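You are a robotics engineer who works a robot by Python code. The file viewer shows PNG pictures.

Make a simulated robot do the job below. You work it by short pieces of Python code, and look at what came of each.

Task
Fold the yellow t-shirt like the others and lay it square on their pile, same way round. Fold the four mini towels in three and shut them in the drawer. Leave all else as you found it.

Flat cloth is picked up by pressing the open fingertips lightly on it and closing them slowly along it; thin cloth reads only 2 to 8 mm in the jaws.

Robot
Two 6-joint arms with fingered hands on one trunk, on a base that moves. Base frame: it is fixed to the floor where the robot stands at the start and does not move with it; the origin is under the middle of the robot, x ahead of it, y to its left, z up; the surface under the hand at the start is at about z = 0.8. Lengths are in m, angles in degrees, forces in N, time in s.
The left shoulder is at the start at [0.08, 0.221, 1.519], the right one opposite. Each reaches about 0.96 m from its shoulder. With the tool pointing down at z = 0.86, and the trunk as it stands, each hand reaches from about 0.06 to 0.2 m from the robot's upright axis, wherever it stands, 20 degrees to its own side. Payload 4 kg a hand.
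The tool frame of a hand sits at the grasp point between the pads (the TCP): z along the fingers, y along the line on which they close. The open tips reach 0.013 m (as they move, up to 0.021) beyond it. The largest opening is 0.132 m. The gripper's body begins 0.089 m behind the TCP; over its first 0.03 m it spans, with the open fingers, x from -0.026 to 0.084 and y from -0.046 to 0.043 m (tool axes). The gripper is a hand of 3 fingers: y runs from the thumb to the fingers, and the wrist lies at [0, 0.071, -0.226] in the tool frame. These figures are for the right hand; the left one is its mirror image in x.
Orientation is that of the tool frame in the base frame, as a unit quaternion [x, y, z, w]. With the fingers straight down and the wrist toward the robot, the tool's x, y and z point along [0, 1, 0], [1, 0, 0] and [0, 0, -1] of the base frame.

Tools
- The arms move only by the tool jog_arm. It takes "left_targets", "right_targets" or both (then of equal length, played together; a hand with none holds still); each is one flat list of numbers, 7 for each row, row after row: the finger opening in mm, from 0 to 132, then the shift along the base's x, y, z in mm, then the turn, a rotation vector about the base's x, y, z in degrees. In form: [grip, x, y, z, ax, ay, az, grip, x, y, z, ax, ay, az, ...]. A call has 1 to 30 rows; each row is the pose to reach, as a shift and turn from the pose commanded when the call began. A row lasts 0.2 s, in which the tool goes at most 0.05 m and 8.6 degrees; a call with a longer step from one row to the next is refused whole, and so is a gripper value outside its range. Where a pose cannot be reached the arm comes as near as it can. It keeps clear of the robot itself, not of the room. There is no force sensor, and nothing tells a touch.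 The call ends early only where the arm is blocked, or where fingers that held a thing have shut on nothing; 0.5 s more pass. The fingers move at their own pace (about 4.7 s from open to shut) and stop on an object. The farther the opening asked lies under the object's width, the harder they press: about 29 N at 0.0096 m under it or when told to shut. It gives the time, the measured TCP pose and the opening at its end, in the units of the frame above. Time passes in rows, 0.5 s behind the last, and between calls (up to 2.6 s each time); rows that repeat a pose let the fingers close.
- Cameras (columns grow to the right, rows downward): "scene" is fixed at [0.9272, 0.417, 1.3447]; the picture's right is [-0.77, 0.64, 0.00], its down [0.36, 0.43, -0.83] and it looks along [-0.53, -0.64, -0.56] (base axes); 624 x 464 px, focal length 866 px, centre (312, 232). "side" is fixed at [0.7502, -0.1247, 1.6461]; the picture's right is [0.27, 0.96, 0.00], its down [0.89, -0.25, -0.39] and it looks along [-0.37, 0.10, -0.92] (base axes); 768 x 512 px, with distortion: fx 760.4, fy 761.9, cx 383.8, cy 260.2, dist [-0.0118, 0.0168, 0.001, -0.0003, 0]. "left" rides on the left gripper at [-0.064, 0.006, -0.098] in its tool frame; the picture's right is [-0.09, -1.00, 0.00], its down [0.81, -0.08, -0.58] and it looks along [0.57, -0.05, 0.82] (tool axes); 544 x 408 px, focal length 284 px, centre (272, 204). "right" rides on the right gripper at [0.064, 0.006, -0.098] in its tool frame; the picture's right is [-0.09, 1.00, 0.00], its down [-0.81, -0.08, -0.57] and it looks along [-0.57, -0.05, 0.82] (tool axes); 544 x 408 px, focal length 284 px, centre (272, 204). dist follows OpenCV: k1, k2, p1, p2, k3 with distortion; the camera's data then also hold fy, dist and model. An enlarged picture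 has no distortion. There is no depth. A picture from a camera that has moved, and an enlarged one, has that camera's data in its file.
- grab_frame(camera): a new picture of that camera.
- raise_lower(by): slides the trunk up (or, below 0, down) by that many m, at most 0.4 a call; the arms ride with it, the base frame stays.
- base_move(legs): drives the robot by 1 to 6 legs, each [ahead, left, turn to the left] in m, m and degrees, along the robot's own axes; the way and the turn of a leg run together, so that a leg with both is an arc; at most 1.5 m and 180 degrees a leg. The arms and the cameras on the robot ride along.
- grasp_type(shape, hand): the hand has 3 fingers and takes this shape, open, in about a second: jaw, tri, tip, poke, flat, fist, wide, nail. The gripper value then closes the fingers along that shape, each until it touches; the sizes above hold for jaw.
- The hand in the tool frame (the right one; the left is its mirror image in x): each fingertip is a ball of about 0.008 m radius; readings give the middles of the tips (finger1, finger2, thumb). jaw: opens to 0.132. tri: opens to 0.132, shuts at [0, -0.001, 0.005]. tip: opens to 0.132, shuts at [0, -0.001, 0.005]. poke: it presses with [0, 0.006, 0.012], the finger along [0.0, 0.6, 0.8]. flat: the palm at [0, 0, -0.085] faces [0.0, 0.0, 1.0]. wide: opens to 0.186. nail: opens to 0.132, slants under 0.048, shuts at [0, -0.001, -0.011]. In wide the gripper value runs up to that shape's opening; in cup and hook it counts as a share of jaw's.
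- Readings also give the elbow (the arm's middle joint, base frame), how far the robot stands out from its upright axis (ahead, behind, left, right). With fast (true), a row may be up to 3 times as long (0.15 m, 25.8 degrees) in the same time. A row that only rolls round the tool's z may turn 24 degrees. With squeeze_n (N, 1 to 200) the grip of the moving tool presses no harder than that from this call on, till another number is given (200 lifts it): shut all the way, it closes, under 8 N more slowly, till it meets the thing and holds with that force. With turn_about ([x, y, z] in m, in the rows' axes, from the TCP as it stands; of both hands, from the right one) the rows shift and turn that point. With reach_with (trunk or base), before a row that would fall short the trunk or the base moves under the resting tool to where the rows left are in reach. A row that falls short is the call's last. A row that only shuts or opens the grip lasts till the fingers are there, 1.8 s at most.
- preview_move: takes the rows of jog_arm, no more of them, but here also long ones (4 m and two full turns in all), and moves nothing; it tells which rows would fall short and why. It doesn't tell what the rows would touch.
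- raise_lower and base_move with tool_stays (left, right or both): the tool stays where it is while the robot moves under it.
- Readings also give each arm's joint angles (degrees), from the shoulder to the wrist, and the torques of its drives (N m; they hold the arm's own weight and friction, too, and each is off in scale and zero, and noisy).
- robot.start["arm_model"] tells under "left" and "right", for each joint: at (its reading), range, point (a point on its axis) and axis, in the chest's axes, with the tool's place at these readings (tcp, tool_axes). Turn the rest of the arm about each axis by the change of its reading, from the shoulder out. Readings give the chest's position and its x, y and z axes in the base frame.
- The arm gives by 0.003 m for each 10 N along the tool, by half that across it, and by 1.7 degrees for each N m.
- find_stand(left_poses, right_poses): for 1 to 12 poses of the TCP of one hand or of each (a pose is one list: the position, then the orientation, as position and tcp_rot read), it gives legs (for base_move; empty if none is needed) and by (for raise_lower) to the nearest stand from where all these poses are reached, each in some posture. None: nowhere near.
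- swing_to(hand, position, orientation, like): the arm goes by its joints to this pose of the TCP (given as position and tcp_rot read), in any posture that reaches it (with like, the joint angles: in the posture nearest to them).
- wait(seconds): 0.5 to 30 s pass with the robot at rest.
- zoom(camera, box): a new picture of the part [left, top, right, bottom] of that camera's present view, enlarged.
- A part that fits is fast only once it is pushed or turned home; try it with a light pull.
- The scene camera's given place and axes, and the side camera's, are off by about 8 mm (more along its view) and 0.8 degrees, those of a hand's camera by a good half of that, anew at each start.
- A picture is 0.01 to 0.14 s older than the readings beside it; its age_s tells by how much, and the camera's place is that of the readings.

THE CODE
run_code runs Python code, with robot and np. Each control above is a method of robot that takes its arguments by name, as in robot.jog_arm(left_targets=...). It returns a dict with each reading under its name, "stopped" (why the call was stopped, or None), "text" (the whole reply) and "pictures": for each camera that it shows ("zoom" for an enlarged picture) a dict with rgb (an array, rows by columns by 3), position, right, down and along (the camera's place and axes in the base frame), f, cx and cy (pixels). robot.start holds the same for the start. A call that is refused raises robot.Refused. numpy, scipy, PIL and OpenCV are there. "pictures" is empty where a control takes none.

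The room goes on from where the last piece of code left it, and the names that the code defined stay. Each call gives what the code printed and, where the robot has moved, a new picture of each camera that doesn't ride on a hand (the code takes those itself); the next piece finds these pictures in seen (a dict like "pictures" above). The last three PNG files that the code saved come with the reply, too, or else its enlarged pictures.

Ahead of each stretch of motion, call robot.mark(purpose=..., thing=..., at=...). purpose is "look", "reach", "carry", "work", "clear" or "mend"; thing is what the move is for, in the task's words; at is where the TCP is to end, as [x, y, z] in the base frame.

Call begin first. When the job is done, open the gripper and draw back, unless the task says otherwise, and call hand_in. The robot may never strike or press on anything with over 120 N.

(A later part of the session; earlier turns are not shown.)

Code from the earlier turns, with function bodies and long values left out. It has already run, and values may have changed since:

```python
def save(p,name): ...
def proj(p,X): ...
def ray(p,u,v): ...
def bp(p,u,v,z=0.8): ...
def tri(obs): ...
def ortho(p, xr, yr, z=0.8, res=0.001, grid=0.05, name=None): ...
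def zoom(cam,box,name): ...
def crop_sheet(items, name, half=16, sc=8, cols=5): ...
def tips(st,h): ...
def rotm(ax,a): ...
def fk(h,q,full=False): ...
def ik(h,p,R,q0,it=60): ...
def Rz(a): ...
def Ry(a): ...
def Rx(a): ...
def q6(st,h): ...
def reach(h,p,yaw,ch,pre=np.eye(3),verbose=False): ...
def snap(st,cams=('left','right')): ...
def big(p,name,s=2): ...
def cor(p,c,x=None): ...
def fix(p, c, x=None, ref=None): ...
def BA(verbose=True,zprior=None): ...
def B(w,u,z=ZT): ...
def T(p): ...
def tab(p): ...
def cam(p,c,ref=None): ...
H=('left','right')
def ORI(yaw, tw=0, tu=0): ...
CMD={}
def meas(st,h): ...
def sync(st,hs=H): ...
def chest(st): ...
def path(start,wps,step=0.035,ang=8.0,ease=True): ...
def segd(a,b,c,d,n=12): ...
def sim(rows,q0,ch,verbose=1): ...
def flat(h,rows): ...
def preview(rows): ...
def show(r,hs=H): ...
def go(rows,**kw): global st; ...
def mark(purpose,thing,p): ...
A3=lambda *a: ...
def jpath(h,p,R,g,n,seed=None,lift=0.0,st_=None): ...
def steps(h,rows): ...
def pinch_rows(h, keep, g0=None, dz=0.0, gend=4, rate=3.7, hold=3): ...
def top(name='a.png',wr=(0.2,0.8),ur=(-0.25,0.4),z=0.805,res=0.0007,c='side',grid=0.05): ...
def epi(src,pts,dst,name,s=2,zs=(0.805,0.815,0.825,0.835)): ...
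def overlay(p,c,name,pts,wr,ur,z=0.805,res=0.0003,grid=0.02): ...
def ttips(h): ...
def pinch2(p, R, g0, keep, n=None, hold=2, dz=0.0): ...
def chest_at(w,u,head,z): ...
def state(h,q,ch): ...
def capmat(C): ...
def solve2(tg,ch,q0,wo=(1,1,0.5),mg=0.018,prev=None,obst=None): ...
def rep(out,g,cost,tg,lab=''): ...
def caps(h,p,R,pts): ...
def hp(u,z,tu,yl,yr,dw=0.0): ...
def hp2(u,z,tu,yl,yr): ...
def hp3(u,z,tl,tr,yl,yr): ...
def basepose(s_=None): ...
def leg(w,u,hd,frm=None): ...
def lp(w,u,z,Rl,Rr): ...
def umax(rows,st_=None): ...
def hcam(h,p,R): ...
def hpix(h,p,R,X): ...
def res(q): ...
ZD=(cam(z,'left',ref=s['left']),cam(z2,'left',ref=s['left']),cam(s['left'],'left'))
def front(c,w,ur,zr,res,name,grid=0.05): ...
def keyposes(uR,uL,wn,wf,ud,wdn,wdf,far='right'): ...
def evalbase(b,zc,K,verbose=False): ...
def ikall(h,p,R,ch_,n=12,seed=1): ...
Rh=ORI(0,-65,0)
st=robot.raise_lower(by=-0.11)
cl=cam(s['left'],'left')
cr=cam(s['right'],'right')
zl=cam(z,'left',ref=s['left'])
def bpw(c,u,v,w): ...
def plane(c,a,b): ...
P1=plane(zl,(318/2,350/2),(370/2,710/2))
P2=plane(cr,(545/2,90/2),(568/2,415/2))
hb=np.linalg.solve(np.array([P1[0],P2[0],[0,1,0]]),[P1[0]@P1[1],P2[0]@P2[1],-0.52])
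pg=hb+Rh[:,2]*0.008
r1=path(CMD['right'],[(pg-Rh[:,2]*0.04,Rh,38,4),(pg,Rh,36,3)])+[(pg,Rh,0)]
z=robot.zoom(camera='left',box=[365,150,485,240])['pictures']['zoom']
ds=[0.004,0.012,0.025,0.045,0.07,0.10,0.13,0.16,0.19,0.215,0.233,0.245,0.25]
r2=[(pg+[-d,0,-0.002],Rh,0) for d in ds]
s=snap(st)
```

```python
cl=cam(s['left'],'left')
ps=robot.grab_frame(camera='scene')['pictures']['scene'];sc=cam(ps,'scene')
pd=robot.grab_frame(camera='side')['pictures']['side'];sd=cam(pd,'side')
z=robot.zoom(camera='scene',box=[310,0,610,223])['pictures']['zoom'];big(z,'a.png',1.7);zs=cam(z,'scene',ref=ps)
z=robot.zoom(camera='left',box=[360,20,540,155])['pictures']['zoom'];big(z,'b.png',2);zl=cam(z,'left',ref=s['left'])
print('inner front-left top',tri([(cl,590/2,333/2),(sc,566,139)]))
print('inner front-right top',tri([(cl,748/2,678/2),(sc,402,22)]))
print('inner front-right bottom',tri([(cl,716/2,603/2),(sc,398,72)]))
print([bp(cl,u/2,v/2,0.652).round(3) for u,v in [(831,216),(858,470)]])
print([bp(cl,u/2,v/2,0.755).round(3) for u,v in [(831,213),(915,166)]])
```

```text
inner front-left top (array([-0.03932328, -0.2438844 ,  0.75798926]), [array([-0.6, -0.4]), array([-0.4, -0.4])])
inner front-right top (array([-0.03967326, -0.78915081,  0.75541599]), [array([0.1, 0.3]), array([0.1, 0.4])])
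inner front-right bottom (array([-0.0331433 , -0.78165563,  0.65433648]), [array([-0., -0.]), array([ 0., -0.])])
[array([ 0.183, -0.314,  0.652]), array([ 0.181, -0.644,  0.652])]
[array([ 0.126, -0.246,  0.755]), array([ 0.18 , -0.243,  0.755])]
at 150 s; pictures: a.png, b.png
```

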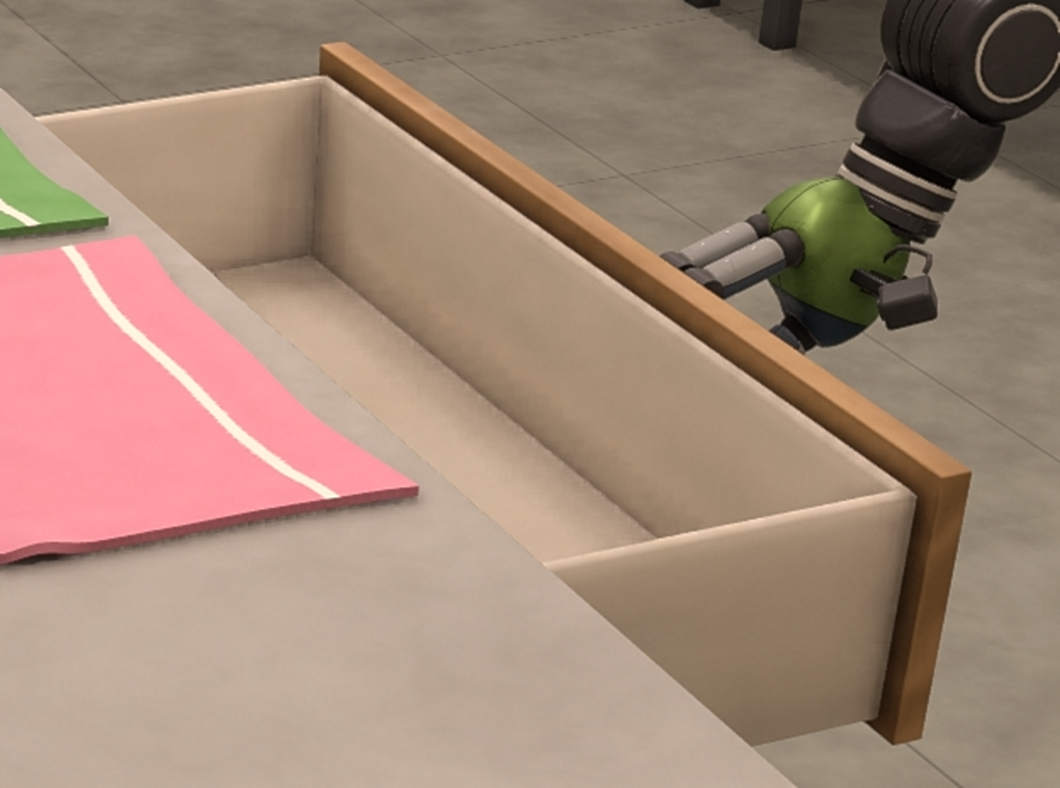

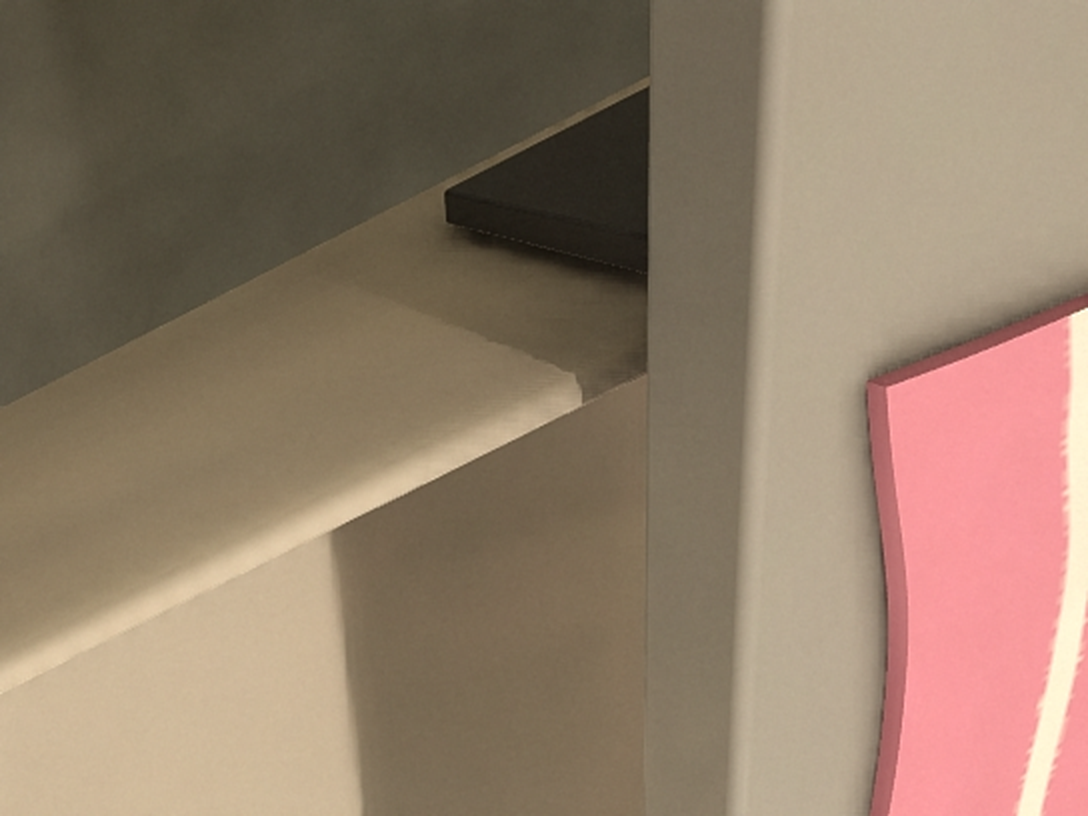

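```python
mark('work','drawer',pg+[-0.345,0,-0.002])
d=0.25
for d1 in (0.272,0.296,0.32,0.345):
    r2=[(pg+[-x,0,-0.002],Rh,0) for x in np.linspace(d,d1,3)[1:]]
    go({'right':r2});d=d1
    lag=meas(st,'right')[0][0]-CMD['right'][0][0]
    if lag>0.0115 or st['stopped']:break
print(d,lag)
s=snap(st);big(s['left'],'a.png',2)
```

```text
t 150.9 stopped None
right [-0.1145 -0.5204  0.6787] d [ 7.2 -0.4 -2.8] dR [ 0.1 -0.  -0.1] gap 0.0 q [9, -32, 112, 3, -55, -6] tq [1.53, -9.18, 4.72, -0.04, -0.3, 0.05]
   tips [[0.0119, 0.0045, 0.0032], [-0.012, 0.0051, 0.0045], [0.0002, -0.0033, 0.0004]] z [0.6814 0.6814 0.6755]
t 151.7 stopped None
right [-0.1382 -0.5204  0.6787] d [ 7.5 -0.4 -2.8] dR [ 0.1 -0.  -0.1] gap 0.0 q [10, -35, 113, 3, -53, -7] tq [1.26, -10.34, 4.37, -0.03, -0.35, 0.05]
   tips [[0.0119, 0.0045, 0.0032], [-0.012, 0.0051, 0.0045], [0.0002, -0.0033, 0.0004]] z [0.6814 0.6814 0.6755]
!! time: 152.4
left_position: [-0.0944, -0.0941, 0.9688]
left_tcp_rot: [-0.351, 0.931, -0.09, 0.038]
left_finger_gap: 0.0288
left_shape: jaw
left_fingertips: [[-0.0127, 0.0228, 0.0056], [0.0121, 0.0231, 0.0062], [-0.001, -0.0243, 0.0038]]
left_joint angles: [-4.1, 10.7, 0.0, 136.1, 22.8, -98.5, 163.4]
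left_joint torques: [0.63, 11.44, -0.91, 5.91, 0.24, 0.82, -0.15]
left_elbow: [-0.382, 0.061, 0.913]
right_position: [-0.3073, -0.4451, 0.6786]
right_tcp_rot: [0.686, 0.49, 0.313, 0.438]
right_finger_gap: 0.0
right_shape: jaw
right_fingertips: [[0.0119, 0.0045, 0.0032], [-0.012, 0.0051, 0.0045], [0.0002, -0.0033, 0.0004]]
right_joint angles: [10.5, -36.7, 0.0, 114.0, 3.4, -52.1, -7.7]
right_joint torques: [0.73, -10.94, 0.99, 4.27, -0.15, -0.36, 0.03]
right_elbow: [-0.77, -0.25, 0.951]
right hand out of reach, approached as far as the arm can: row 1 (row 1: the arm would meet the robot's body; short by 0.003 m and 0.0 degrees)
right joints allow a turn about the tool's z of: [0.0, -160.0]
trunk travel left (down, up): [-0.527, 0.313]
robot x, y, heading: [-0.6157, -0.0971, -14.6]
stands out: [0.56, 0.29, 0.3, 0.3]
chest position: [-0.6122, -0.0993, 1.274]
chest axes: [[0.9677, -0.2519, -0.0031], [0.2519, 0.9677, 0.0003], [0.003, -0.0011, 1.0]]
t 152.4 stopped None
right [-0.1475 -0.5204  0.6786] d [22.2 -0.4 -2.9] dR [ 0.  -0.1 -0.1] gap 0.0 q [10, -37, 114, 3, -52, -8] tq [0.73, -10.94, 4.27, -0.15, -0.36, 0.03]
   tips [[0.0119, 0.0045, 0.0032], [-0.012, 0.0051, 0.0045], [0.0002, -0.0033, 0.0004]] z [0.6813 0.6813 0.6754]
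0.32 0.02220948903188011
at 152 s; pictures: scene, side, a.png
```

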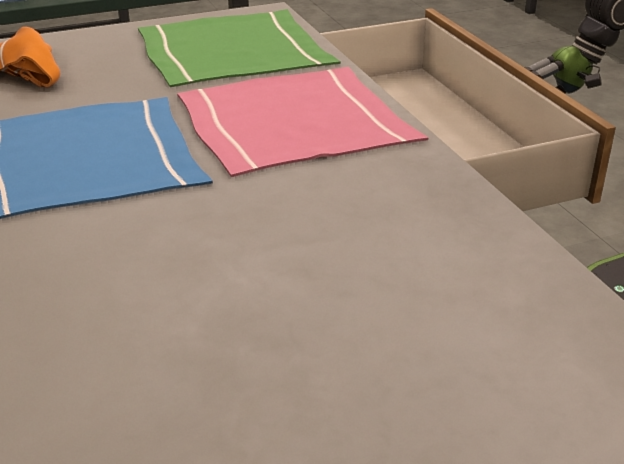

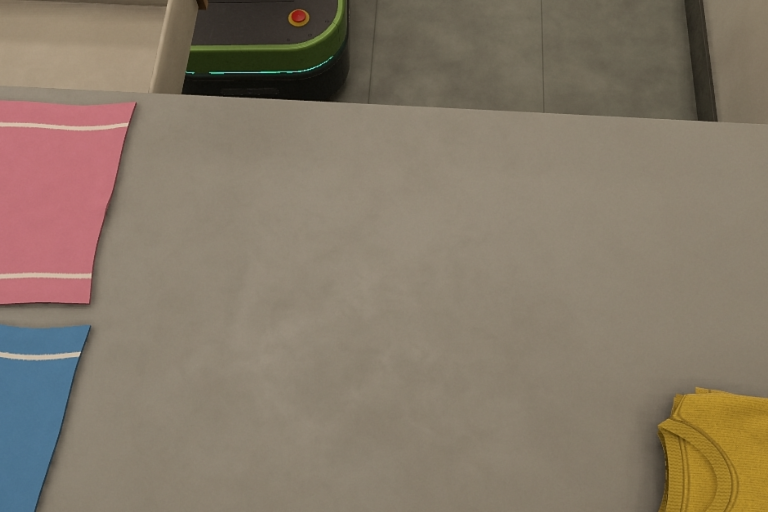

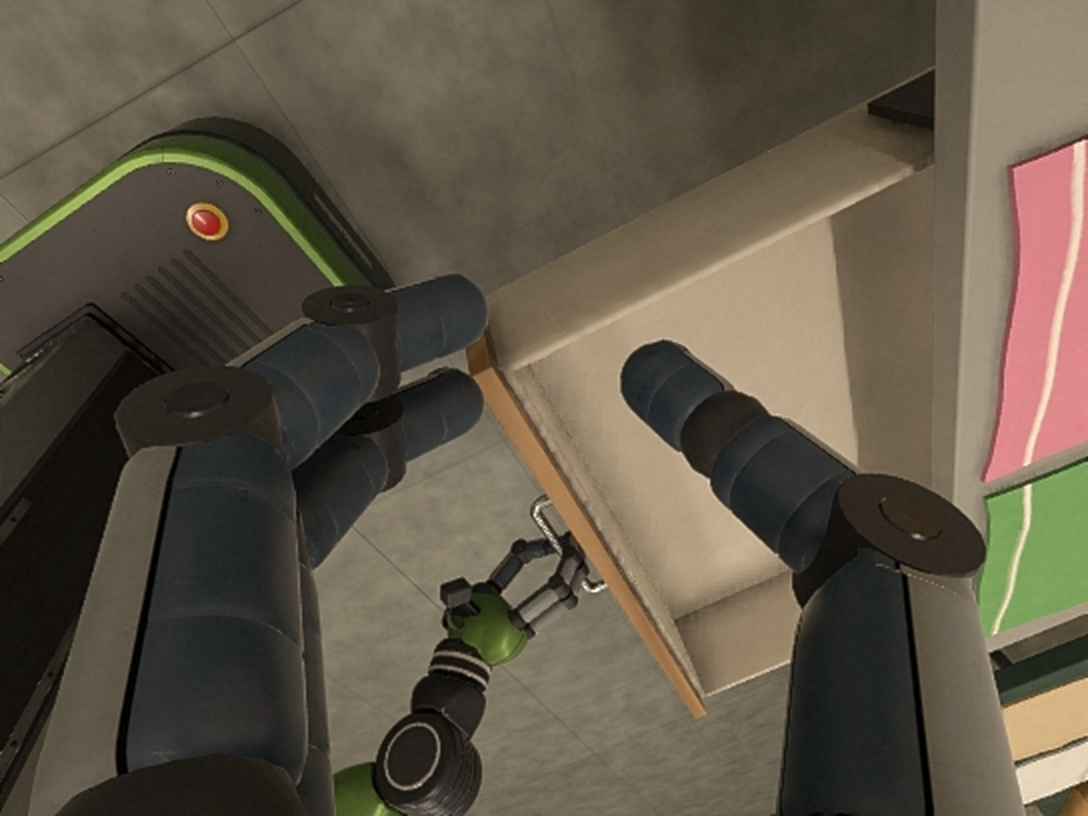

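```python
CMD['right']=[pg+[-0.305,0,-0.002],Rh,0.]
def hp(d,th):
    R=ORI(0,-th,0);return (pg+[-d,0,-0.002]+(R[:,2]-Rh[:,2])*0.013,R,0)
seq=[[hp(0.312,61),hp(0.322,57),hp(0.332,54)],[hp(0.342,52),hp(0.352,50),hp(0.357,49)]]
r=preview({'right':seq[0]+seq[1]})
if 'every row' in r['text']:
  for r2 in seq:
    go({'right':r2})
    lag=meas(st,'right')[0][0]-CMD['right'][0][0]
    if lag>0.0115 or st['stopped']:break
  s=snap(st);big(s['left'],'a.png',2);big(s['right'],'b.png',1.5)
```

```text
right hand would fall short: row 4, 5, 6 (row 4: the arm would meet the robot's body; short by 0.004 m and 1.0 degrees; the last pose is in reach with the trunk moved by 0.1 m; with reach_with the robot looks for a place from which the rows are in reach)
right fingertips at the last pose, as now bent (base frame): [[-0.357, -0.415, 0.679], [-0.364, -0.438, 0.678], [-0.366, -0.425, 0.675]]
at 152 s; pictures: scene, side
```

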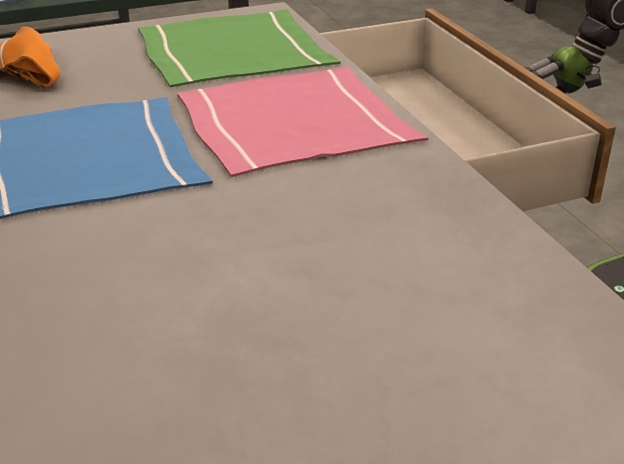

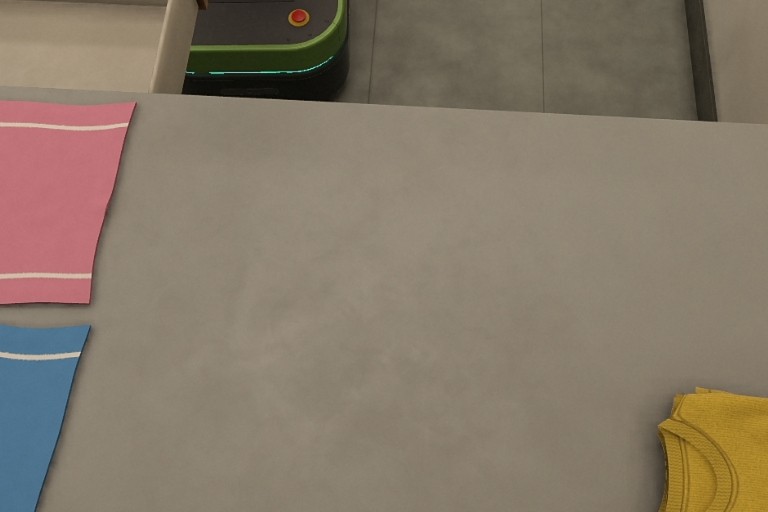

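```python
def hp(d,th,yw):
    R=Rz(yw)@ORI(0,-th,0);return (pg+[-d,0,-0.002]+(R[:,2]-Rh[:,2])*0.013,R,0)
seq=[[hp(0.312,62,-2),hp(0.322,59,-4),hp(0.332,57,-5.5)],[hp(0.342,56,-7),hp(0.352,55,-8),hp(0.357,55,-8)]]
r=preview({'right':seq[0]+seq[1]});sim({'right':seq[0]+seq[1]},{'right':q6(st,'right')},chest(st))
if 'every row' in r['text']:
  for r2 in seq:
    go({'right':r2})
    lag=meas(st,'right')[0][0]-CMD['right'][0][0]
    if lag>0.0115 or st['stopped']:break
  s=snap(st);big(s['left'],'a.png',2);big(s['right'],'b.png',1.5)
```

```text
every row is in reach
right fingertips at the last pose, as now bent (base frame): [[-0.355, -0.418, 0.68], [-0.365, -0.44, 0.68], [-0.366, -0.426, 0.676]]
 0 r [8, -38, 116, 1, -57, -2] e0 dq5 elb[-0.66, -0.49, 0.95] wr[-0.33, -0.51, 0.85] | 
 1 r [6, -38, 118, -1, -61, 2] e0 dq5 elb[-0.66, -0.5, 0.96] wr[-0.33, -0.51, 0.86] | 
 2 r [5, -39, 119, -2, -63, 5] e0 dq3 elb[-0.66, -0.5, 0.96] wr[-0.33, -0.51, 0.86] | 
 3 r [3, -40, 120, -2, -64, 9] e0 dq3 elb[-0.67, -0.51, 0.96] wr[-0.34, -0.5, 0.86] | 
 4 r [2, -41, 121, -3, -65, 11] e0 dq2 elb[-0.68, -0.51, 0.97] wr[-0.35, -0.5, 0.87] | 
 5 r [2, -42, 121, -3, -64, 11] e0 dq1 elb[-0.68, -0.51, 0.97] wr[-0.35, -0.5, 0.87] | 
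t 153.4 stopped None
right [-0.1749 -0.5208  0.6776] d [ 7.7  0.2 -2.3] dR [-0.4 -0.4  0.2] gap 0.0 q [4, -38, 118, -2, -62, 6] tq [1.35, -11.97, 4.45, -0.56, -1.54, 0.45]
   tips [[0.0122, 0.0021, 0.0028], [-0.012, 0.0051, 0.0045], [0.0002, -0.0033, 0.0004]] z [0.6778 0.6795 0.6746]
t 154.5 stopped None
right [-0.1996 -0.5211  0.6769] d [ 8.3  0.4 -2.7] dR [-0.4 -0.2  0.4] gap 0.0 q [2, -41, 120, -3, -64, 11] tq [2.34, -13.1, 3.3, -0.58, -1.83, 0.59]
   tips [[0.0122, 0.0021, 0.0028], [-0.0125, 0.0047, 0.0036], [0.0002, -0.0033, 0.0004]] z [0.677  0.6788 0.674 ]
at 154 s; pictures: scene, side, a.png, b.png
```

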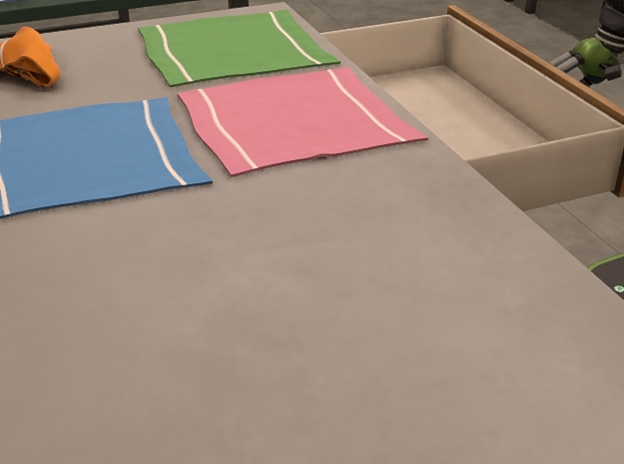

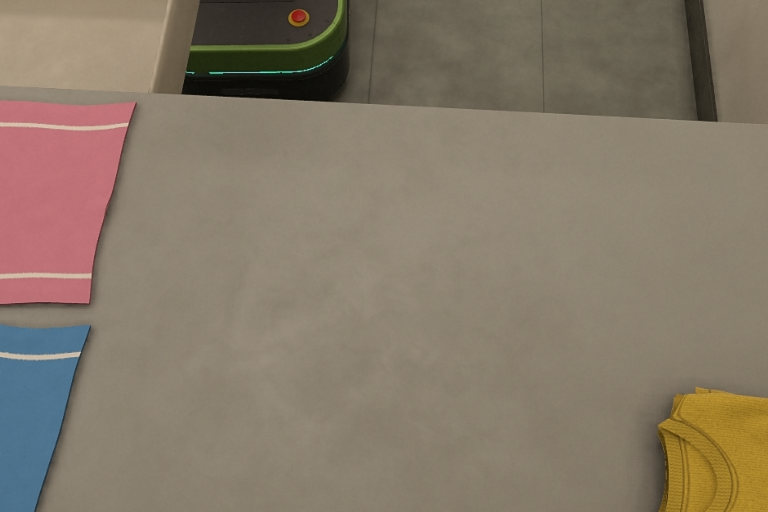

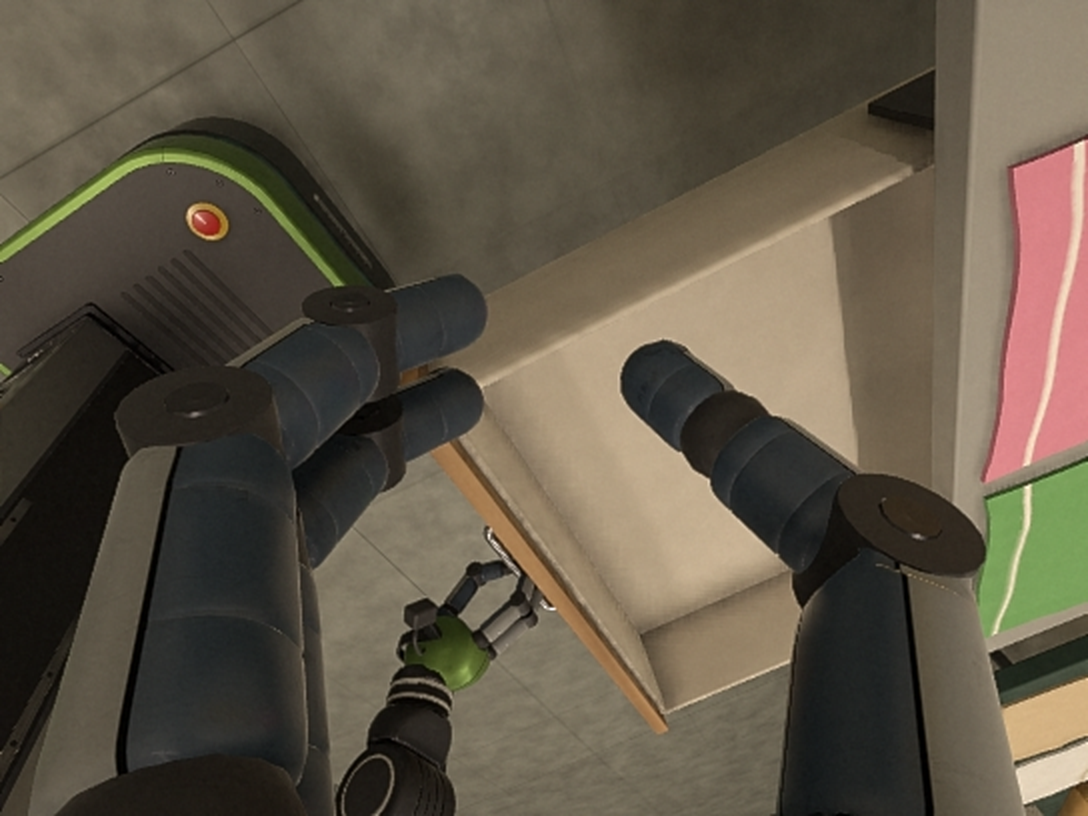

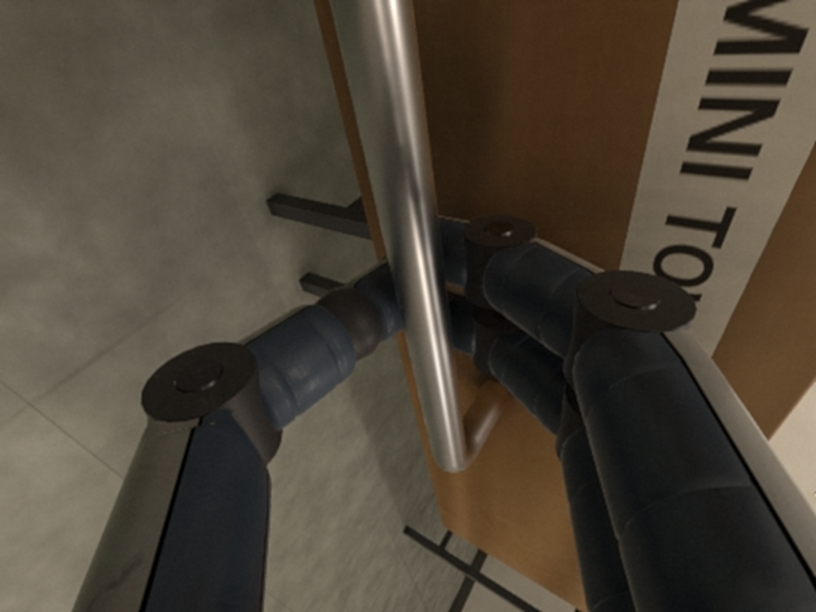

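```python
B1=(-0.325,-0.36,10)
K=keyposes(-0.515,-0.2415,0.25,0.43,-0.35,-0.08,0.10)
print(evalbase(B1,1.274,K,True))
def rel(p,R,b,zc=None):
    c0,A0=chest(st);c1,A1=chest_at(*b,zc or c0[2]);return c0+A0@A1.T@(p-c1),A0@A1.T@R
hl=rel(A3(0.25,-0.50,0.875),ORI(95,0,-6),B1);hr=rel(A3(0.43,-0.50,0.875),ORI(-95,0,-6),B1);print(hl[0],hr[0])
p0,R0,_=CMD['right'];p1=p0+[0.006,0,-0.001]
r0=[(p1,R0,0),(p1,R0,30)]
rr=path((p1,R0,30),[(p1-R0[:,2]*0.03,Rz(-12)@ORI(0,-52,0),30,3),(A3(-0.225,-0.53,0.78),Rz(-14)@ORI(0,-45,0),28,4),(A3(-0.15,-0.55,0.87),Rz(-10)@ORI(-25,-35,0),26,5),(A3(0.05,-0.53,0.90),ORI(-65,-18,-4),24,7),(hr[0],hr[1],22,7)])
rl=[CMD['left']]*9+path(CMD['left'],[(A3(-0.04,-0.25,0.93),ORI(125,-6,0),26,9),(hl[0],hl[1],22,8)])
rows={'left':rl,'right':rr};print(len(rl),len(rr),steps('right',rr),steps('left',rl))
preview(rows);sim(rows,{h:q6(st,h) for h in H},chest(st),2)
```

```text
pR l q[-42, 42, 58, 27, -79, 126] e0 dv[0, 0, 0] umax-0.07 | r q[13, 44, 51, 46, -93, 96] e0 dv[0, 0, 0] umax-0.47 gap 0.022 cost 0.0
top1 l q[-28, 32, 83, 50, -89, 125] e0 dv[0, 0, 0] umax-0.07 | r q[-2, 49, 58, 24, -98, 112] e0 dv[0, 0, 0] umax-0.35 gap 0.028 cost 0.0
l1 l q[-13, 24, 75, 77, -86, 104] e0 dv[0, 0, 0] umax-0.07 | r q[-15, 66, 13, 1, -73, 116] e0 dv[1, -2, 3] umax-0.21 gap 0.041 cost 0.2
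pL l q[-13, 25, 84, 46, -98, 110] e0 dv[0, 0, 0] umax-0.07 | r q[-13, 65, 12, 33, -63, 106] e0 dv[0, -1, 0] umax-0.19 gap 0.047 cost 0.0
l2 l q[-44, 46, 54, 1, -96, 128] e0 dv[-1, 0, 0] umax-0.07 | r q[13, 46, 38, 79, -89, 87] e0 dv[1, 0, 0] umax-0.39 gap 0.018 cost 0.1
rg l q[-39, 39, 65, 16, -91, 126] e0 dv[0, 0, 0] umax-0.07 | r q[9, 44, 47, 60, -87, 96] e0 dv[0, 0, 0] umax-0.39 gap 0.034 cost 0.0
hi l q[-41, 7, 136, 27, -112, 143] e0 dv[-1, -1, 2] umax-0.07 | r q[-8, 16, 120, 41, -106, 134] e0 dv[0, 0, 0] umax-0.31 gap 0.040 cost 0.1
dr l q[-69, -13, 112, -4, -79, 149] e0 dv[0, 0, 0] umax-0.03 | r q[-2, -17, 106, 65, -68, 88] e0 dv[0, 0, 0] umax-0.33 gap 0.044 cost 0.1
[0.  0.  0.2 0.  0.1 0.  0.1 0.1]
[ 0.00501444 -0.48875312  0.87330857] [ 0.18408667 -0.50691338  0.87275592]
26 26 (np.float64(0.033), np.float64(5.8)) (np.float64(0.038), np.float64(4.6))
right hand would fall short: row 9, 10, 11, 12, 13, 14, 15, 16, 17, 18, 19, 20, 21, 22, 23, 24, 25, 26 (row 9: the arm would meet the robot's body; short by 0.01 m and 2.0 degrees; another posture of the arm reaches the last pose; with reach_with the robot looks for a place from which the rows are in reach)
left fingertips at the last pose, as now bent (base frame): [[-0.133, -0.447, 0.87], [-0.156, -0.438, 0.869], [-0.16, -0.487, 0.866]]
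right fingertips at the last pose, as now bent (base frame): [[0.02, -0.547, 0.869], [-0.002, -0.537, 0.868], [0.012, -0.537, 0.871]]
 0 l [-4, 11, 135, 23, -98, 163] e0 dq1 elb[-0.38, -0.07, 0.91] wr[-0.16, -0.07, 1.18] | r [-1, -42, 122, -4, -66, 15] e0 dq4 elb[-0.68, -0.52, 0.97] wr[-0.35, -0.5, 0.87] | gap 0.319 upper/wrist
 2 l [-4, 11, 135, 23, -98, 163] e0 dq0 elb[-0.38, -0.07, 0.91] wr[-0.16, -0.07, 1.18] | r [-4, -44, 125, -4, -70, 22] e0 dq3 elb[-0.69, -0.54, 0.98] wr[-0.36, -0.49, 0.89] | gap 0.311 upper/wrist
 4 l [-4, 11, 135, 23, -98, 163] e0 dq0 elb[-0.38, -0.07, 0.91] wr[-0.16, -0.07, 1.18] | r [-1, -43, 133, -3, -82, 18] e0 dq6 elb[-0.69, -0.53, 0.97] wr[-0.34, -0.49, 0.94] | gap 0.317 upper/wrist
 6 l [-4, 11, 135, 23, -98, 163] e0 dq0 elb[-0.38, -0.07, 0.91] wr[-0.16, -0.07, 1.18] | r [3, -41, 141, -1, -95, 15] e0 dq7 elb[-0.67, -0.51, 0.97] wr[-0.33, -0.5, 0.99] | gap 0.321 upper/cam
 8 l [-4, 11, 135, 23, -98, 163] e0 dq0 elb[-0.38, -0.07, 0.91] wr[-0.16, -0.07, 1.18] | r [13, -33, 146, 6, -111, 14] e0 dq9 elb[-0.63, -0.48, 0.94] wr[-0.3, -0.53, 1.04] | gap 0.325 upper/upper
10 l [-7, 12, 133, 23, -99, 160] e0 dq2 elb[-0.38, -0.07, 0.91] wr[-0.15, -0.08, 1.17] | r [19, -20, 147, 16, -115, 22] e70 dq7 elb[-0.55, -0.48, 0.91] wr[-0.26, -0.56, 1.08] | gap 0.322 upper/upper
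12 l [-11, 13, 131, 23, -99, 157] e0 dq2 elb[-0.37, -0.08, 0.92] wr[-0.14, -0.1, 1.17] | r [21, -7, 143, 28, -115, 38] e122 dq9 elb[-0.47, -0.5, 0.9] wr[-0.21, -0.58, 1.11] | gap 0.291 box/cam
14 l [-15, 14, 127, 23, -99, 155] e0 dq2 elb[-0.36, -0.09, 0.92] wr[-0.13, -0.14, 1.16] | r [20, 5, 132, 39, -115, 56] e128 dq9 elb[-0.39, -0.52, 0.9] wr[-0.14, -0.6, 1.13] | gap 0.253 palm/cam
16 l [-20, 16, 123, 22, -98, 153] e0 dq2 elb[-0.36, -0.1, 0.92] wr[-0.11, -0.17, 1.15] | r [18, 15, 118, 46, -115, 69] e100 dq7 elb[-0.33, -0.54, 0.92] wr[-0.06, -0.6, 1.13] | gap 0.221 palm/cam
18 l [-25, 19, 116, 22, -97, 150] e0 dq4 elb[-0.34, -0.12, 0.93] wr[-0.09, -0.21, 1.15] | r [17, 23, 104, 50, -115, 77] e63 dq7 elb[-0.28, -0.55, 0.95] wr[0.01, -0.61, 1.12] | gap 0.180 palm/palm
20 l [-29, 23, 107, 24, -97, 145] e0 dq5 elb[-0.32, -0.14, 0.94] wr[-0.07, -0.26, 1.14] | r [15, 30, 92, 49, -115, 86] e25 dq6 elb[-0.24, -0.55, 0.97] wr[0.06, -0.61, 1.12] | gap 0.134 palm/palm
22 l [-34, 29, 95, 25, -95, 140] e0 dq7 elb[-0.3, -0.17, 0.97] wr[-0.04, -0.33, 1.13] | r [14, 36, 80, 48, -112, 94] e0 dq6 elb[-0.21, -0.55, 0.99] wr[0.11, -0.6, 1.11] | gap 0.102 palm/fore
24 l [-39, 38, 77, 26, -91, 134] e0 dq9 elb[-0.28, -0.21, 1.0] wr[-0.01, -0.4, 1.11] | r [13, 42, 67, 47, -104, 100] e0 dq7 elb[-0.18, -0.55, 1.02] wr[0.15, -0.6, 1.1] | gap 0.039 palm/fore
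25 l [-42, 44, 66, 27, -87, 130] e0 dq12 elb[-0.26, -0.24, 1.03] wr[0.0, -0.44, 1.11] | r [13, 45, 60, 47, -99, 103] e0 dq7 elb[-0.17, -0.55, 1.04] wr[0.17, -0.6, 1.09] | gap 0.012 flange/fore
at 154 s; pictures: scene, side
```

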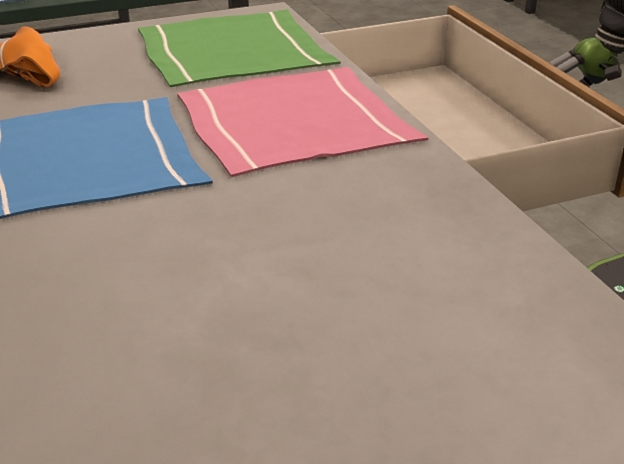

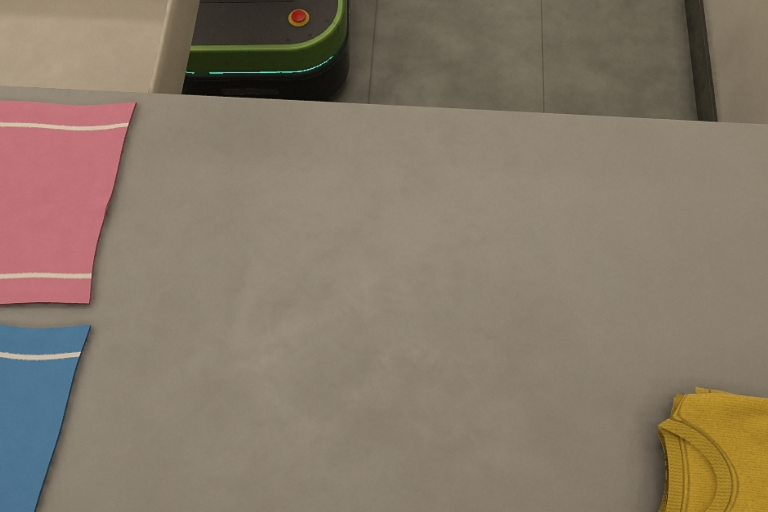

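```python
def evalbase2(b,zc,K,verbose=False):
    ch_=chest_at(*b,zc);q={'left':np.array([-8,10,110,34,-100,100.]),'right':np.array([-20,40,60,26,-78,120.])};tot=[];gs=[];mn=[]
    for lab,tg in K.items():
        out,g,cost=solve2(tg,ch_,q,mg=0.03);q={h:out[h][0] for h in H};tot.append(cost);gs.append(g)
        # elbow distance from the column
        e=min(abs((ch_[1].T@(out[h][4][2]-ch_[0]))[1])+max(0,(ch_[1].T@(out[h][4][2]-ch_[0]))[0]-0.02) for h in H);mn.append(e)
        if verbose:rep(out,g,cost,tg,lab)
    return np.round(tot,1).tolist(),np.round(gs,3).tolist(),round(min(mn),3),round(q['right'][2])
for b in [(-0.30,-0.40,10),(-0.30,-0.46,15),(-0.30,-0.46,22),(-0.31,-0.52,25),(-0.32,-0.58,32)]:
    for zc in (1.274,1.32): print(b,zc,evalbase2(b,zc,K))
```

```text
(-0.3, -0.4, 10) 1.274 ([0.0, 0.0, 0.1, 0.0, 0.1, 0.0, 0.4, 0.1], [0.03, 0.03, 0.044, 0.048, 0.03, 0.042, 0.051, 0.044], np.float64(0.238), 107)
(-0.3, -0.4, 10) 1.32 ([0.0, 0.0, 0.5, 0.3, 0.2, 0.0, 0.1, 0.1], [0.036, 0.044, 0.035, 0.042, 0.03, 0.045, 0.045, 0.044], np.float64(0.236), 98)
(-0.3, -0.46, 15) 1.274 ([0.0, 0.0, 0.3, 0.0, 0.1, 0.0, 1.5, 0.1], [0.038, 0.039, 0.039, 0.046, 0.044, 0.048, 0.054, 0.044], np.float64(0.246), 106)
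(-0.3, -0.46, 15) 1.32 ([0.0, 0.0, 1.1, 0.7, 0.1, 0.0, 0.1, 0.1], [0.046, 0.048, 0.031, 0.038, 0.035, 0.048, 0.046, 0.044], np.float64(0.243), 97)
(-0.3, -0.46, 22) 1.274 ([0.0, 0.0, 0.0, 0.0, 0.0, 0.0, 1.0, 0.1], [0.032, 0.03, 0.048, 0.048, 0.04, 0.048, 0.057, 0.044], np.float64(0.24), 109)
(-0.3, -0.46, 22) 1.32 ([0.0, 0.0, 0.1, 0.0, 0.1, 0.0, 0.1, 0.1], [0.038, 0.041, 0.045, 0.048, 0.036, 0.048, 0.046, 0.044], np.float64(0.239), 101)
(-0.31, -0.52, 25) 1.274 ([0.0, 0.0, 0.4, 0.0, 0.1, 0.0, 2.0, 0.1], [0.045, 0.045, 0.038, 0.046, 0.048, 0.048, 0.063, 0.044], np.float64(0.243), 106)
(-0.31, -0.52, 25) 1.32 ([0.0, 0.0, 1.2, 0.7, 0.1, 0.0, 0.4, 0.1], [0.048, 0.048, 0.031, 0.039, 0.048, 0.048, 0.052, 0.044], np.float64(0.24), 97)
(-0.32, -0.58, 32) 1.274 ([0.0, 0.0, 1.2, 0.6, 0.1, 0.0, 3.2, 0.1], [0.048, 0.048, 0.031, 0.04, 0.048, 0.048, 0.068, 0.044], np.float64(0.239), 103)
(-0.32, -0.58, 32) 1.32 ([0.0, 0.0, 2.6, 2.1, 0.1, 0.0, 1.1, 0.1], [0.048, 0.048, 0.031, 0.033, 0.048, 0.048, 0.057, 0.044], np.float64(0.245), 94)
at 154 s; pictures: none, as the robot has not moved
```

```python
B1=(-0.305,-0.46,21)
hl=rel(A3(0.25,-0.50,0.875),ORI(95,0,-6),B1);hr=rel(A3(0.43,-0.50,0.875),ORI(-95,0,-6),B1);print(hl[0],hr[0])
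def jrows(h,a,qa,p,R,g,n,seed=None,lift=0.0,ch_=None):
    # joint-space rows from pose a=(p,R,g) (joints near qa) to (p,R,g)
    c,A=ch_ or chest(st)
    q0,e0,_=ik(h,A.T@(a[0]-c),A.T@a[1],qa,200);q1,e,_=ik(h,A.T@(p-c),A.T@R,q0 if seed is None else seed,200);assert e<1e-3 and e0<1e-3,(q0,e0,q1,e)
    rows=[]
    for i in range(1,n+1):
        t=i/n;s_=0.5*t+0.5*t*t*(3-2*t);pf,Rf=fk(h,q0+(q1-q0)*s_)
        rows.append((c+A@pf+[0,0,lift*np.sin(np.pi*s_)],A@Rf,a[2]+(g-a[2])*min(1,t*1.15)))
    rows[-1]=(p,R,g);return rows
ra=path((p1,R0,30),[(p1-R0[:,2]*0.03,Rz(-12)@ORI(0,-55,0),30,3),(A3(-0.235,-0.53,0.77),Rz(-14)@ORI(0,-60,0),28,3),(A3(-0.21,-0.54,0.835),Rz(-14)@ORI(-5,-62,0),26,3)])
rb=jrows('right',ra[-1],q6(st,'right'),hr[0],hr[1],22,17,seed=[10,40,60,45,-95,100],lift=0.02)
rr=ra+rb
rl=[CMD['left']]*8+jpath('left',hl[0],hl[1],22,18,seed=[-40,40,66,27,-87,130])
rows={'left':rl,'right':rr};print(len(rl),len(rr),steps('right',rr),steps('left',rl))
for h in H:print(np.array([r[0] for r in rows[h]])[::2].round(2).tolist())
preview(rows);sim(rows,{h:q6(st,h) for h in H},chest(st),3)
```

```text
[-0.03314086 -0.49007397  0.87342699] [ 0.13917617 -0.54206917  0.8728996 ]
26 26 (np.float64(0.029), np.float64(8.4)) (np.float64(0.028), np.float64(5.1))
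[[-0.06, -0.12, 0.97], [-0.06, -0.12, 0.97], [-0.06, -0.12, 0.97], [-0.06, -0.12, 0.97], [-0.05, -0.13, 0.97], [-0.04, -0.15, 0.96], [-0.02, -0.19, 0.94], [-0.0, -0.24, 0.93], [0.01, -0.29, 0.91], [0.01, -0.34, 0.9], [0.0, -0.4, 0.89], [-0.01, -0.44, 0.88], [-0.03, -0.48, 0.88]]
[[-0.21, -0.52, 0.68], [-0.23, -0.52, 0.7], [-0.23, -0.53, 0.74], [-0.23, -0.53, 0.79], [-0.21, -0.54, 0.84], [-0.18, -0.54, 0.81], [-0.14, -0.55, 0.79], [-0.09, -0.55, 0.77], [-0.03, -0.55, 0.76], [0.02, -0.55, 0.76], [0.07, -0.55, 0.79], [0.11, -0.54, 0.82], [0.13, -0.54, 0.86]]
every row is in reach
left fingertips at the last pose, as now bent (base frame): [[-0.167, -0.439, 0.87], [-0.187, -0.427, 0.869], [-0.201, -0.474, 0.866]]
right fingertips at the last pose, as now bent (base frame): [[-0.035, -0.567, 0.869], [-0.055, -0.554, 0.868], [-0.041, -0.556, 0.871]]
 0 l [-4, 11, 135, 23, -98, 163] e0 dq1 elb[-0.38, -0.07, 0.91] wr[-0.16, -0.07, 1.18] | r [-1, -42, 121, -4, -64, 16] e0 dq5 elb[-0.68, -0.53, 0.97] wr[-0.35, -0.5, 0.87] | gap 0.319 upper/wrist
 3 l [-4, 11, 135, 23, -98, 163] e0 dq0 elb[-0.38, -0.07, 0.91] wr[-0.16, -0.07, 1.18] | r [-8, -47, 127, -8, -66, 27] e0 dq3 elb[-0.7, -0.56, 0.99] wr[-0.38, -0.49, 0.9] | gap 0.308 upper/wrist
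 6 l [-4, 11, 135, 23, -98, 163] e0 dq0 elb[-0.38, -0.07, 0.91] wr[-0.16, -0.07, 1.18] | r [-3, -52, 140, -7, -69, 24] e0 dq4 elb[-0.73, -0.54, 1.01] wr[-0.39, -0.5, 0.96] | gap 0.314 upper/cam
 9 l [-7, 13, 131, 23, -98, 160] e0 dq3 elb[-0.37, -0.07, 0.92] wr[-0.14, -0.08, 1.17] | r [5, -46, 144, 0, -76, 20] e0 dq3 elb[-0.7, -0.5, 0.99] wr[-0.36, -0.51, 1.0] | gap 0.319 upper/cam
12 l [-13, 18, 121, 24, -97, 154] e0 dq4 elb[-0.34, -0.09, 0.93] wr[-0.09, -0.13, 1.16] | r [7, -33, 135, 7, -81, 35] e0 dq6 elb[-0.63, -0.5, 0.94] wr[-0.29, -0.51, 0.97] | gap 0.287 fing/cam
15 l [-21, 24, 108, 26, -97, 146] e0 dq4 elb[-0.31, -0.12, 0.95] wr[-0.04, -0.2, 1.14] | r [9, -16, 122, 17, -88, 56] e0 dq7 elb[-0.52, -0.5, 0.9] wr[-0.19, -0.53, 0.96] | gap 0.203 fing/cam
18 l [-29, 29, 95, 27, -96, 138] e0 dq4 elb[-0.29, -0.16, 0.97] wr[-0.02, -0.28, 1.13] | r [12, 3, 107, 27, -93, 77] e0 dq7 elb[-0.4, -0.51, 0.9] wr[-0.07, -0.56, 0.98] | gap 0.113 fing/palm
21 l [-37, 35, 83, 29, -95, 131] e0 dq4 elb[-0.28, -0.2, 0.99] wr[-0.01, -0.37, 1.12] | r [14, 20, 92, 37, -97, 96] e0 dq6 elb[-0.3, -0.53, 0.93] wr[0.03, -0.59, 1.03] | gap 0.058 palm/flange
24 l [-42, 39, 75, 30, -94, 126] e0 dq3 elb[-0.28, -0.23, 1.01] wr[-0.02, -0.43, 1.11] | r [16, 33, 80, 45, -99, 110] e0 dq4 elb[-0.23, -0.55, 0.98] wr[0.09, -0.62, 1.08] | gap 0.024 palm/fore
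25 l [-43, 40, 73, 30, -94, 124] e0 dq2 elb[-0.28, -0.23, 1.01] wr[-0.02, -0.44, 1.11] | r [17, 35, 78, 46, -100, 113] e0 dq3 elb[-0.21, -0.56, 0.99] wr[0.11, -0.63, 1.09] | gap 0.017 palm/fore
at 154 s; pictures: scene, side
```

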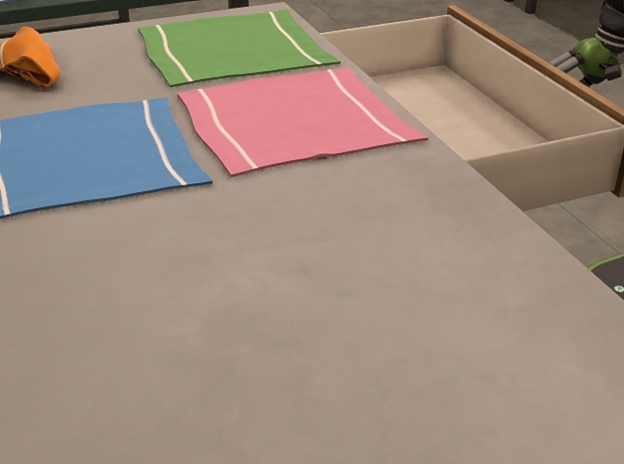

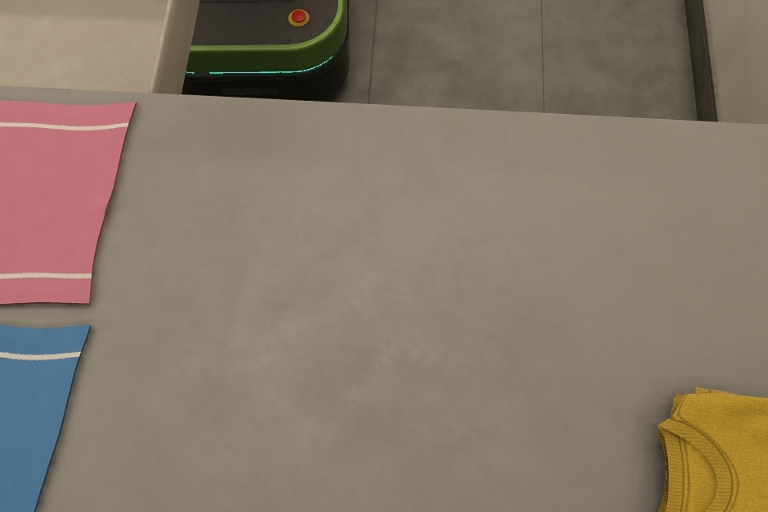

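```python
hl=rel(A3(0.245,-0.495,0.872),ORI(95,-6,-3),B1)
rb2=[(A3(r[0][0],r[0][1],0.835+(hr[0][2]-0.835)*(i+1)/17),r[1],r[2]) for i,r in enumerate(rb)]
rl=[CMD['left']]*8+jpath('left',hl[0],hl[1],22,18,seed=[-40,40,66,27,-87,130])
rows={'left':rl,'right':ra+rb2}
r=preview(rows);sim(rows,{h:q6(st,h) for h in H},chest(st),3)
if 'every row' in r['text']:
    mark('clear','drawer',ra[-1][0])
    go({'right':r0})
    mark('reach','pink mini towel',A3(0.43,-0.50,0.875))
    go(rows)
    s=snap(st);big(s['left'],'a.png',1.5);big(s['right'],'b.png',1.5)
```

```text
every row is in reach
left fingertips at the last pose, as now bent (base frame): [[-0.168, -0.433, 0.867], [-0.188, -0.421, 0.864], [-0.202, -0.467, 0.865]]
right fingertips at the last pose, as now bent (base frame): [[-0.035, -0.567, 0.869], [-0.055, -0.554, 0.868], [-0.041, -0.556, 0.871]]
 0 l [-4, 11, 135, 23, -98, 163] e0 dq1 elb[-0.38, -0.07, 0.91] wr[-0.16, -0.07, 1.18] | r [-1, -42, 121, -4, -64, 16] e0 dq5 elb[-0.68, -0.53, 0.97] wr[-0.35, -0.5, 0.87] | gap 0.319 upper/wrist
 3 l [-4, 11, 135, 23, -98, 163] e0 dq0 elb[-0.38, -0.07, 0.91] wr[-0.16, -0.07, 1.18] | r [-8, -47, 127, -8, -66, 27] e0 dq3 elb[-0.7, -0.56, 0.99] wr[-0.38, -0.49, 0.9] | gap 0.308 upper/wrist
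 6 l [-4, 11, 135, 23, -98, 163] e0 dq0 elb[-0.38, -0.07, 0.91] wr[-0.16, -0.07, 1.18] | r [-3, -52, 140, -7, -69, 24] e0 dq4 elb[-0.73, -0.54, 1.01] wr[-0.39, -0.5, 0.96] | gap 0.314 upper/cam
 9 l [-7, 13, 131, 23, -98, 160] e0 dq2 elb[-0.37, -0.07, 0.92] wr[-0.14, -0.08, 1.17] | r [5, -46, 146, 0, -78, 20] e0 dq3 elb[-0.7, -0.5, 0.99] wr[-0.36, -0.51, 1.01] | gap 0.320 upper/cam
12 l [-13, 17, 123, 25, -97, 154] e0 dq3 elb[-0.35, -0.09, 0.93] wr[-0.1, -0.13, 1.16] | r [7, -31, 143, 7, -91, 37] e0 dq6 elb[-0.62, -0.5, 0.93] wr[-0.29, -0.51, 1.03] | gap 0.277 fing/cam
15 l [-21, 21, 112, 26, -95, 145] e0 dq4 elb[-0.33, -0.11, 0.94] wr[-0.06, -0.19, 1.14] | r [9, -11, 134, 17, -103, 60] e0 dq8 elb[-0.49, -0.5, 0.9] wr[-0.19, -0.53, 1.05] | gap 0.192 palm/cam
18 l [-29, 26, 101, 28, -94, 137] e0 dq4 elb[-0.31, -0.15, 0.95] wr[-0.04, -0.27, 1.13] | r [12, 8, 117, 29, -107, 85] e0 dq8 elb[-0.37, -0.52, 0.91] wr[-0.07, -0.56, 1.08] | gap 0.099 palm/palm
21 l [-36, 30, 91, 29, -93, 129] e0 dq3 elb[-0.3, -0.18, 0.97] wr[-0.04, -0.35, 1.11] | r [14, 23, 98, 38, -104, 102] e0 dq6 elb[-0.28, -0.54, 0.94] wr[0.03, -0.59, 1.09] | gap 0.062 cam/palm
24 l [-42, 33, 83, 30, -92, 123] e0 dq2 elb[-0.3, -0.21, 0.98] wr[-0.04, -0.41, 1.1] | r [16, 33, 81, 45, -101, 112] e0 dq5 elb[-0.23, -0.55, 0.98] wr[0.09, -0.62, 1.09] | gap 0.035 palm/fore
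25 l [-43, 34, 81, 30, -91, 122] e0 dq2 elb[-0.3, -0.22, 0.98] wr[-0.05, -0.42, 1.1] | r [17, 35, 78, 46, -100, 113] e0 dq4 elb[-0.21, -0.56, 0.99] wr[0.11, -0.63, 1.09] | gap 0.028 palm/fore
t 156.1 stopped None
right [-0.2021 -0.522   0.6781] d [-0.2 -0.5 -0.5] dR [-0.3  0.1  0. ] gap 0.0306 q [2, -41, 120, -3, -64, 12] tq [0.38, -5.97, 4.11, -0.04, 0.49, -0.02]
   tips [[0.0117, 0.0229, 0.005], [-0.0121, 0.024, 0.0051], [0.0005, -0.0238, 0.0034]] z [0.6939 0.6949 0.6567]
t 161.9 stopped None
left [-0.036  -0.4842  0.8697] d [ 0.7 -0.6 -0.8] dR [-0.1  0.2 -0.1] gap 0.022 q [-43, 34, 83, 31, -92, 122] tq [0.74, 19.07, 8.08, 0.48, 0.56, -0.14]
   tips [[-0.0122, 0.0192, 0.0053], [0.0119, 0.0189, 0.0053], [0.0002, -0.0202, 0.0037]] z [0.8665 0.864  0.8652]
right [ 0.1397 -0.5434  0.8723] d [ 0.5 -1.3 -0.6] dR [0.1 0.3 0.1] gap 0.022 q [17, 35, 79, 46, -101, 114] tq [0.82, 16.23, 3.85, 0.55, 0.34, -0.06]
   tips [[0.0117, 0.0192, 0.0051], [-0.0119, 0.0193, 0.0059], [-0.0002, -0.0202, 0.0036]] z [0.8651 0.8647 0.8708]
at 162 s; pictures: scene, side, a.png, b.png
```

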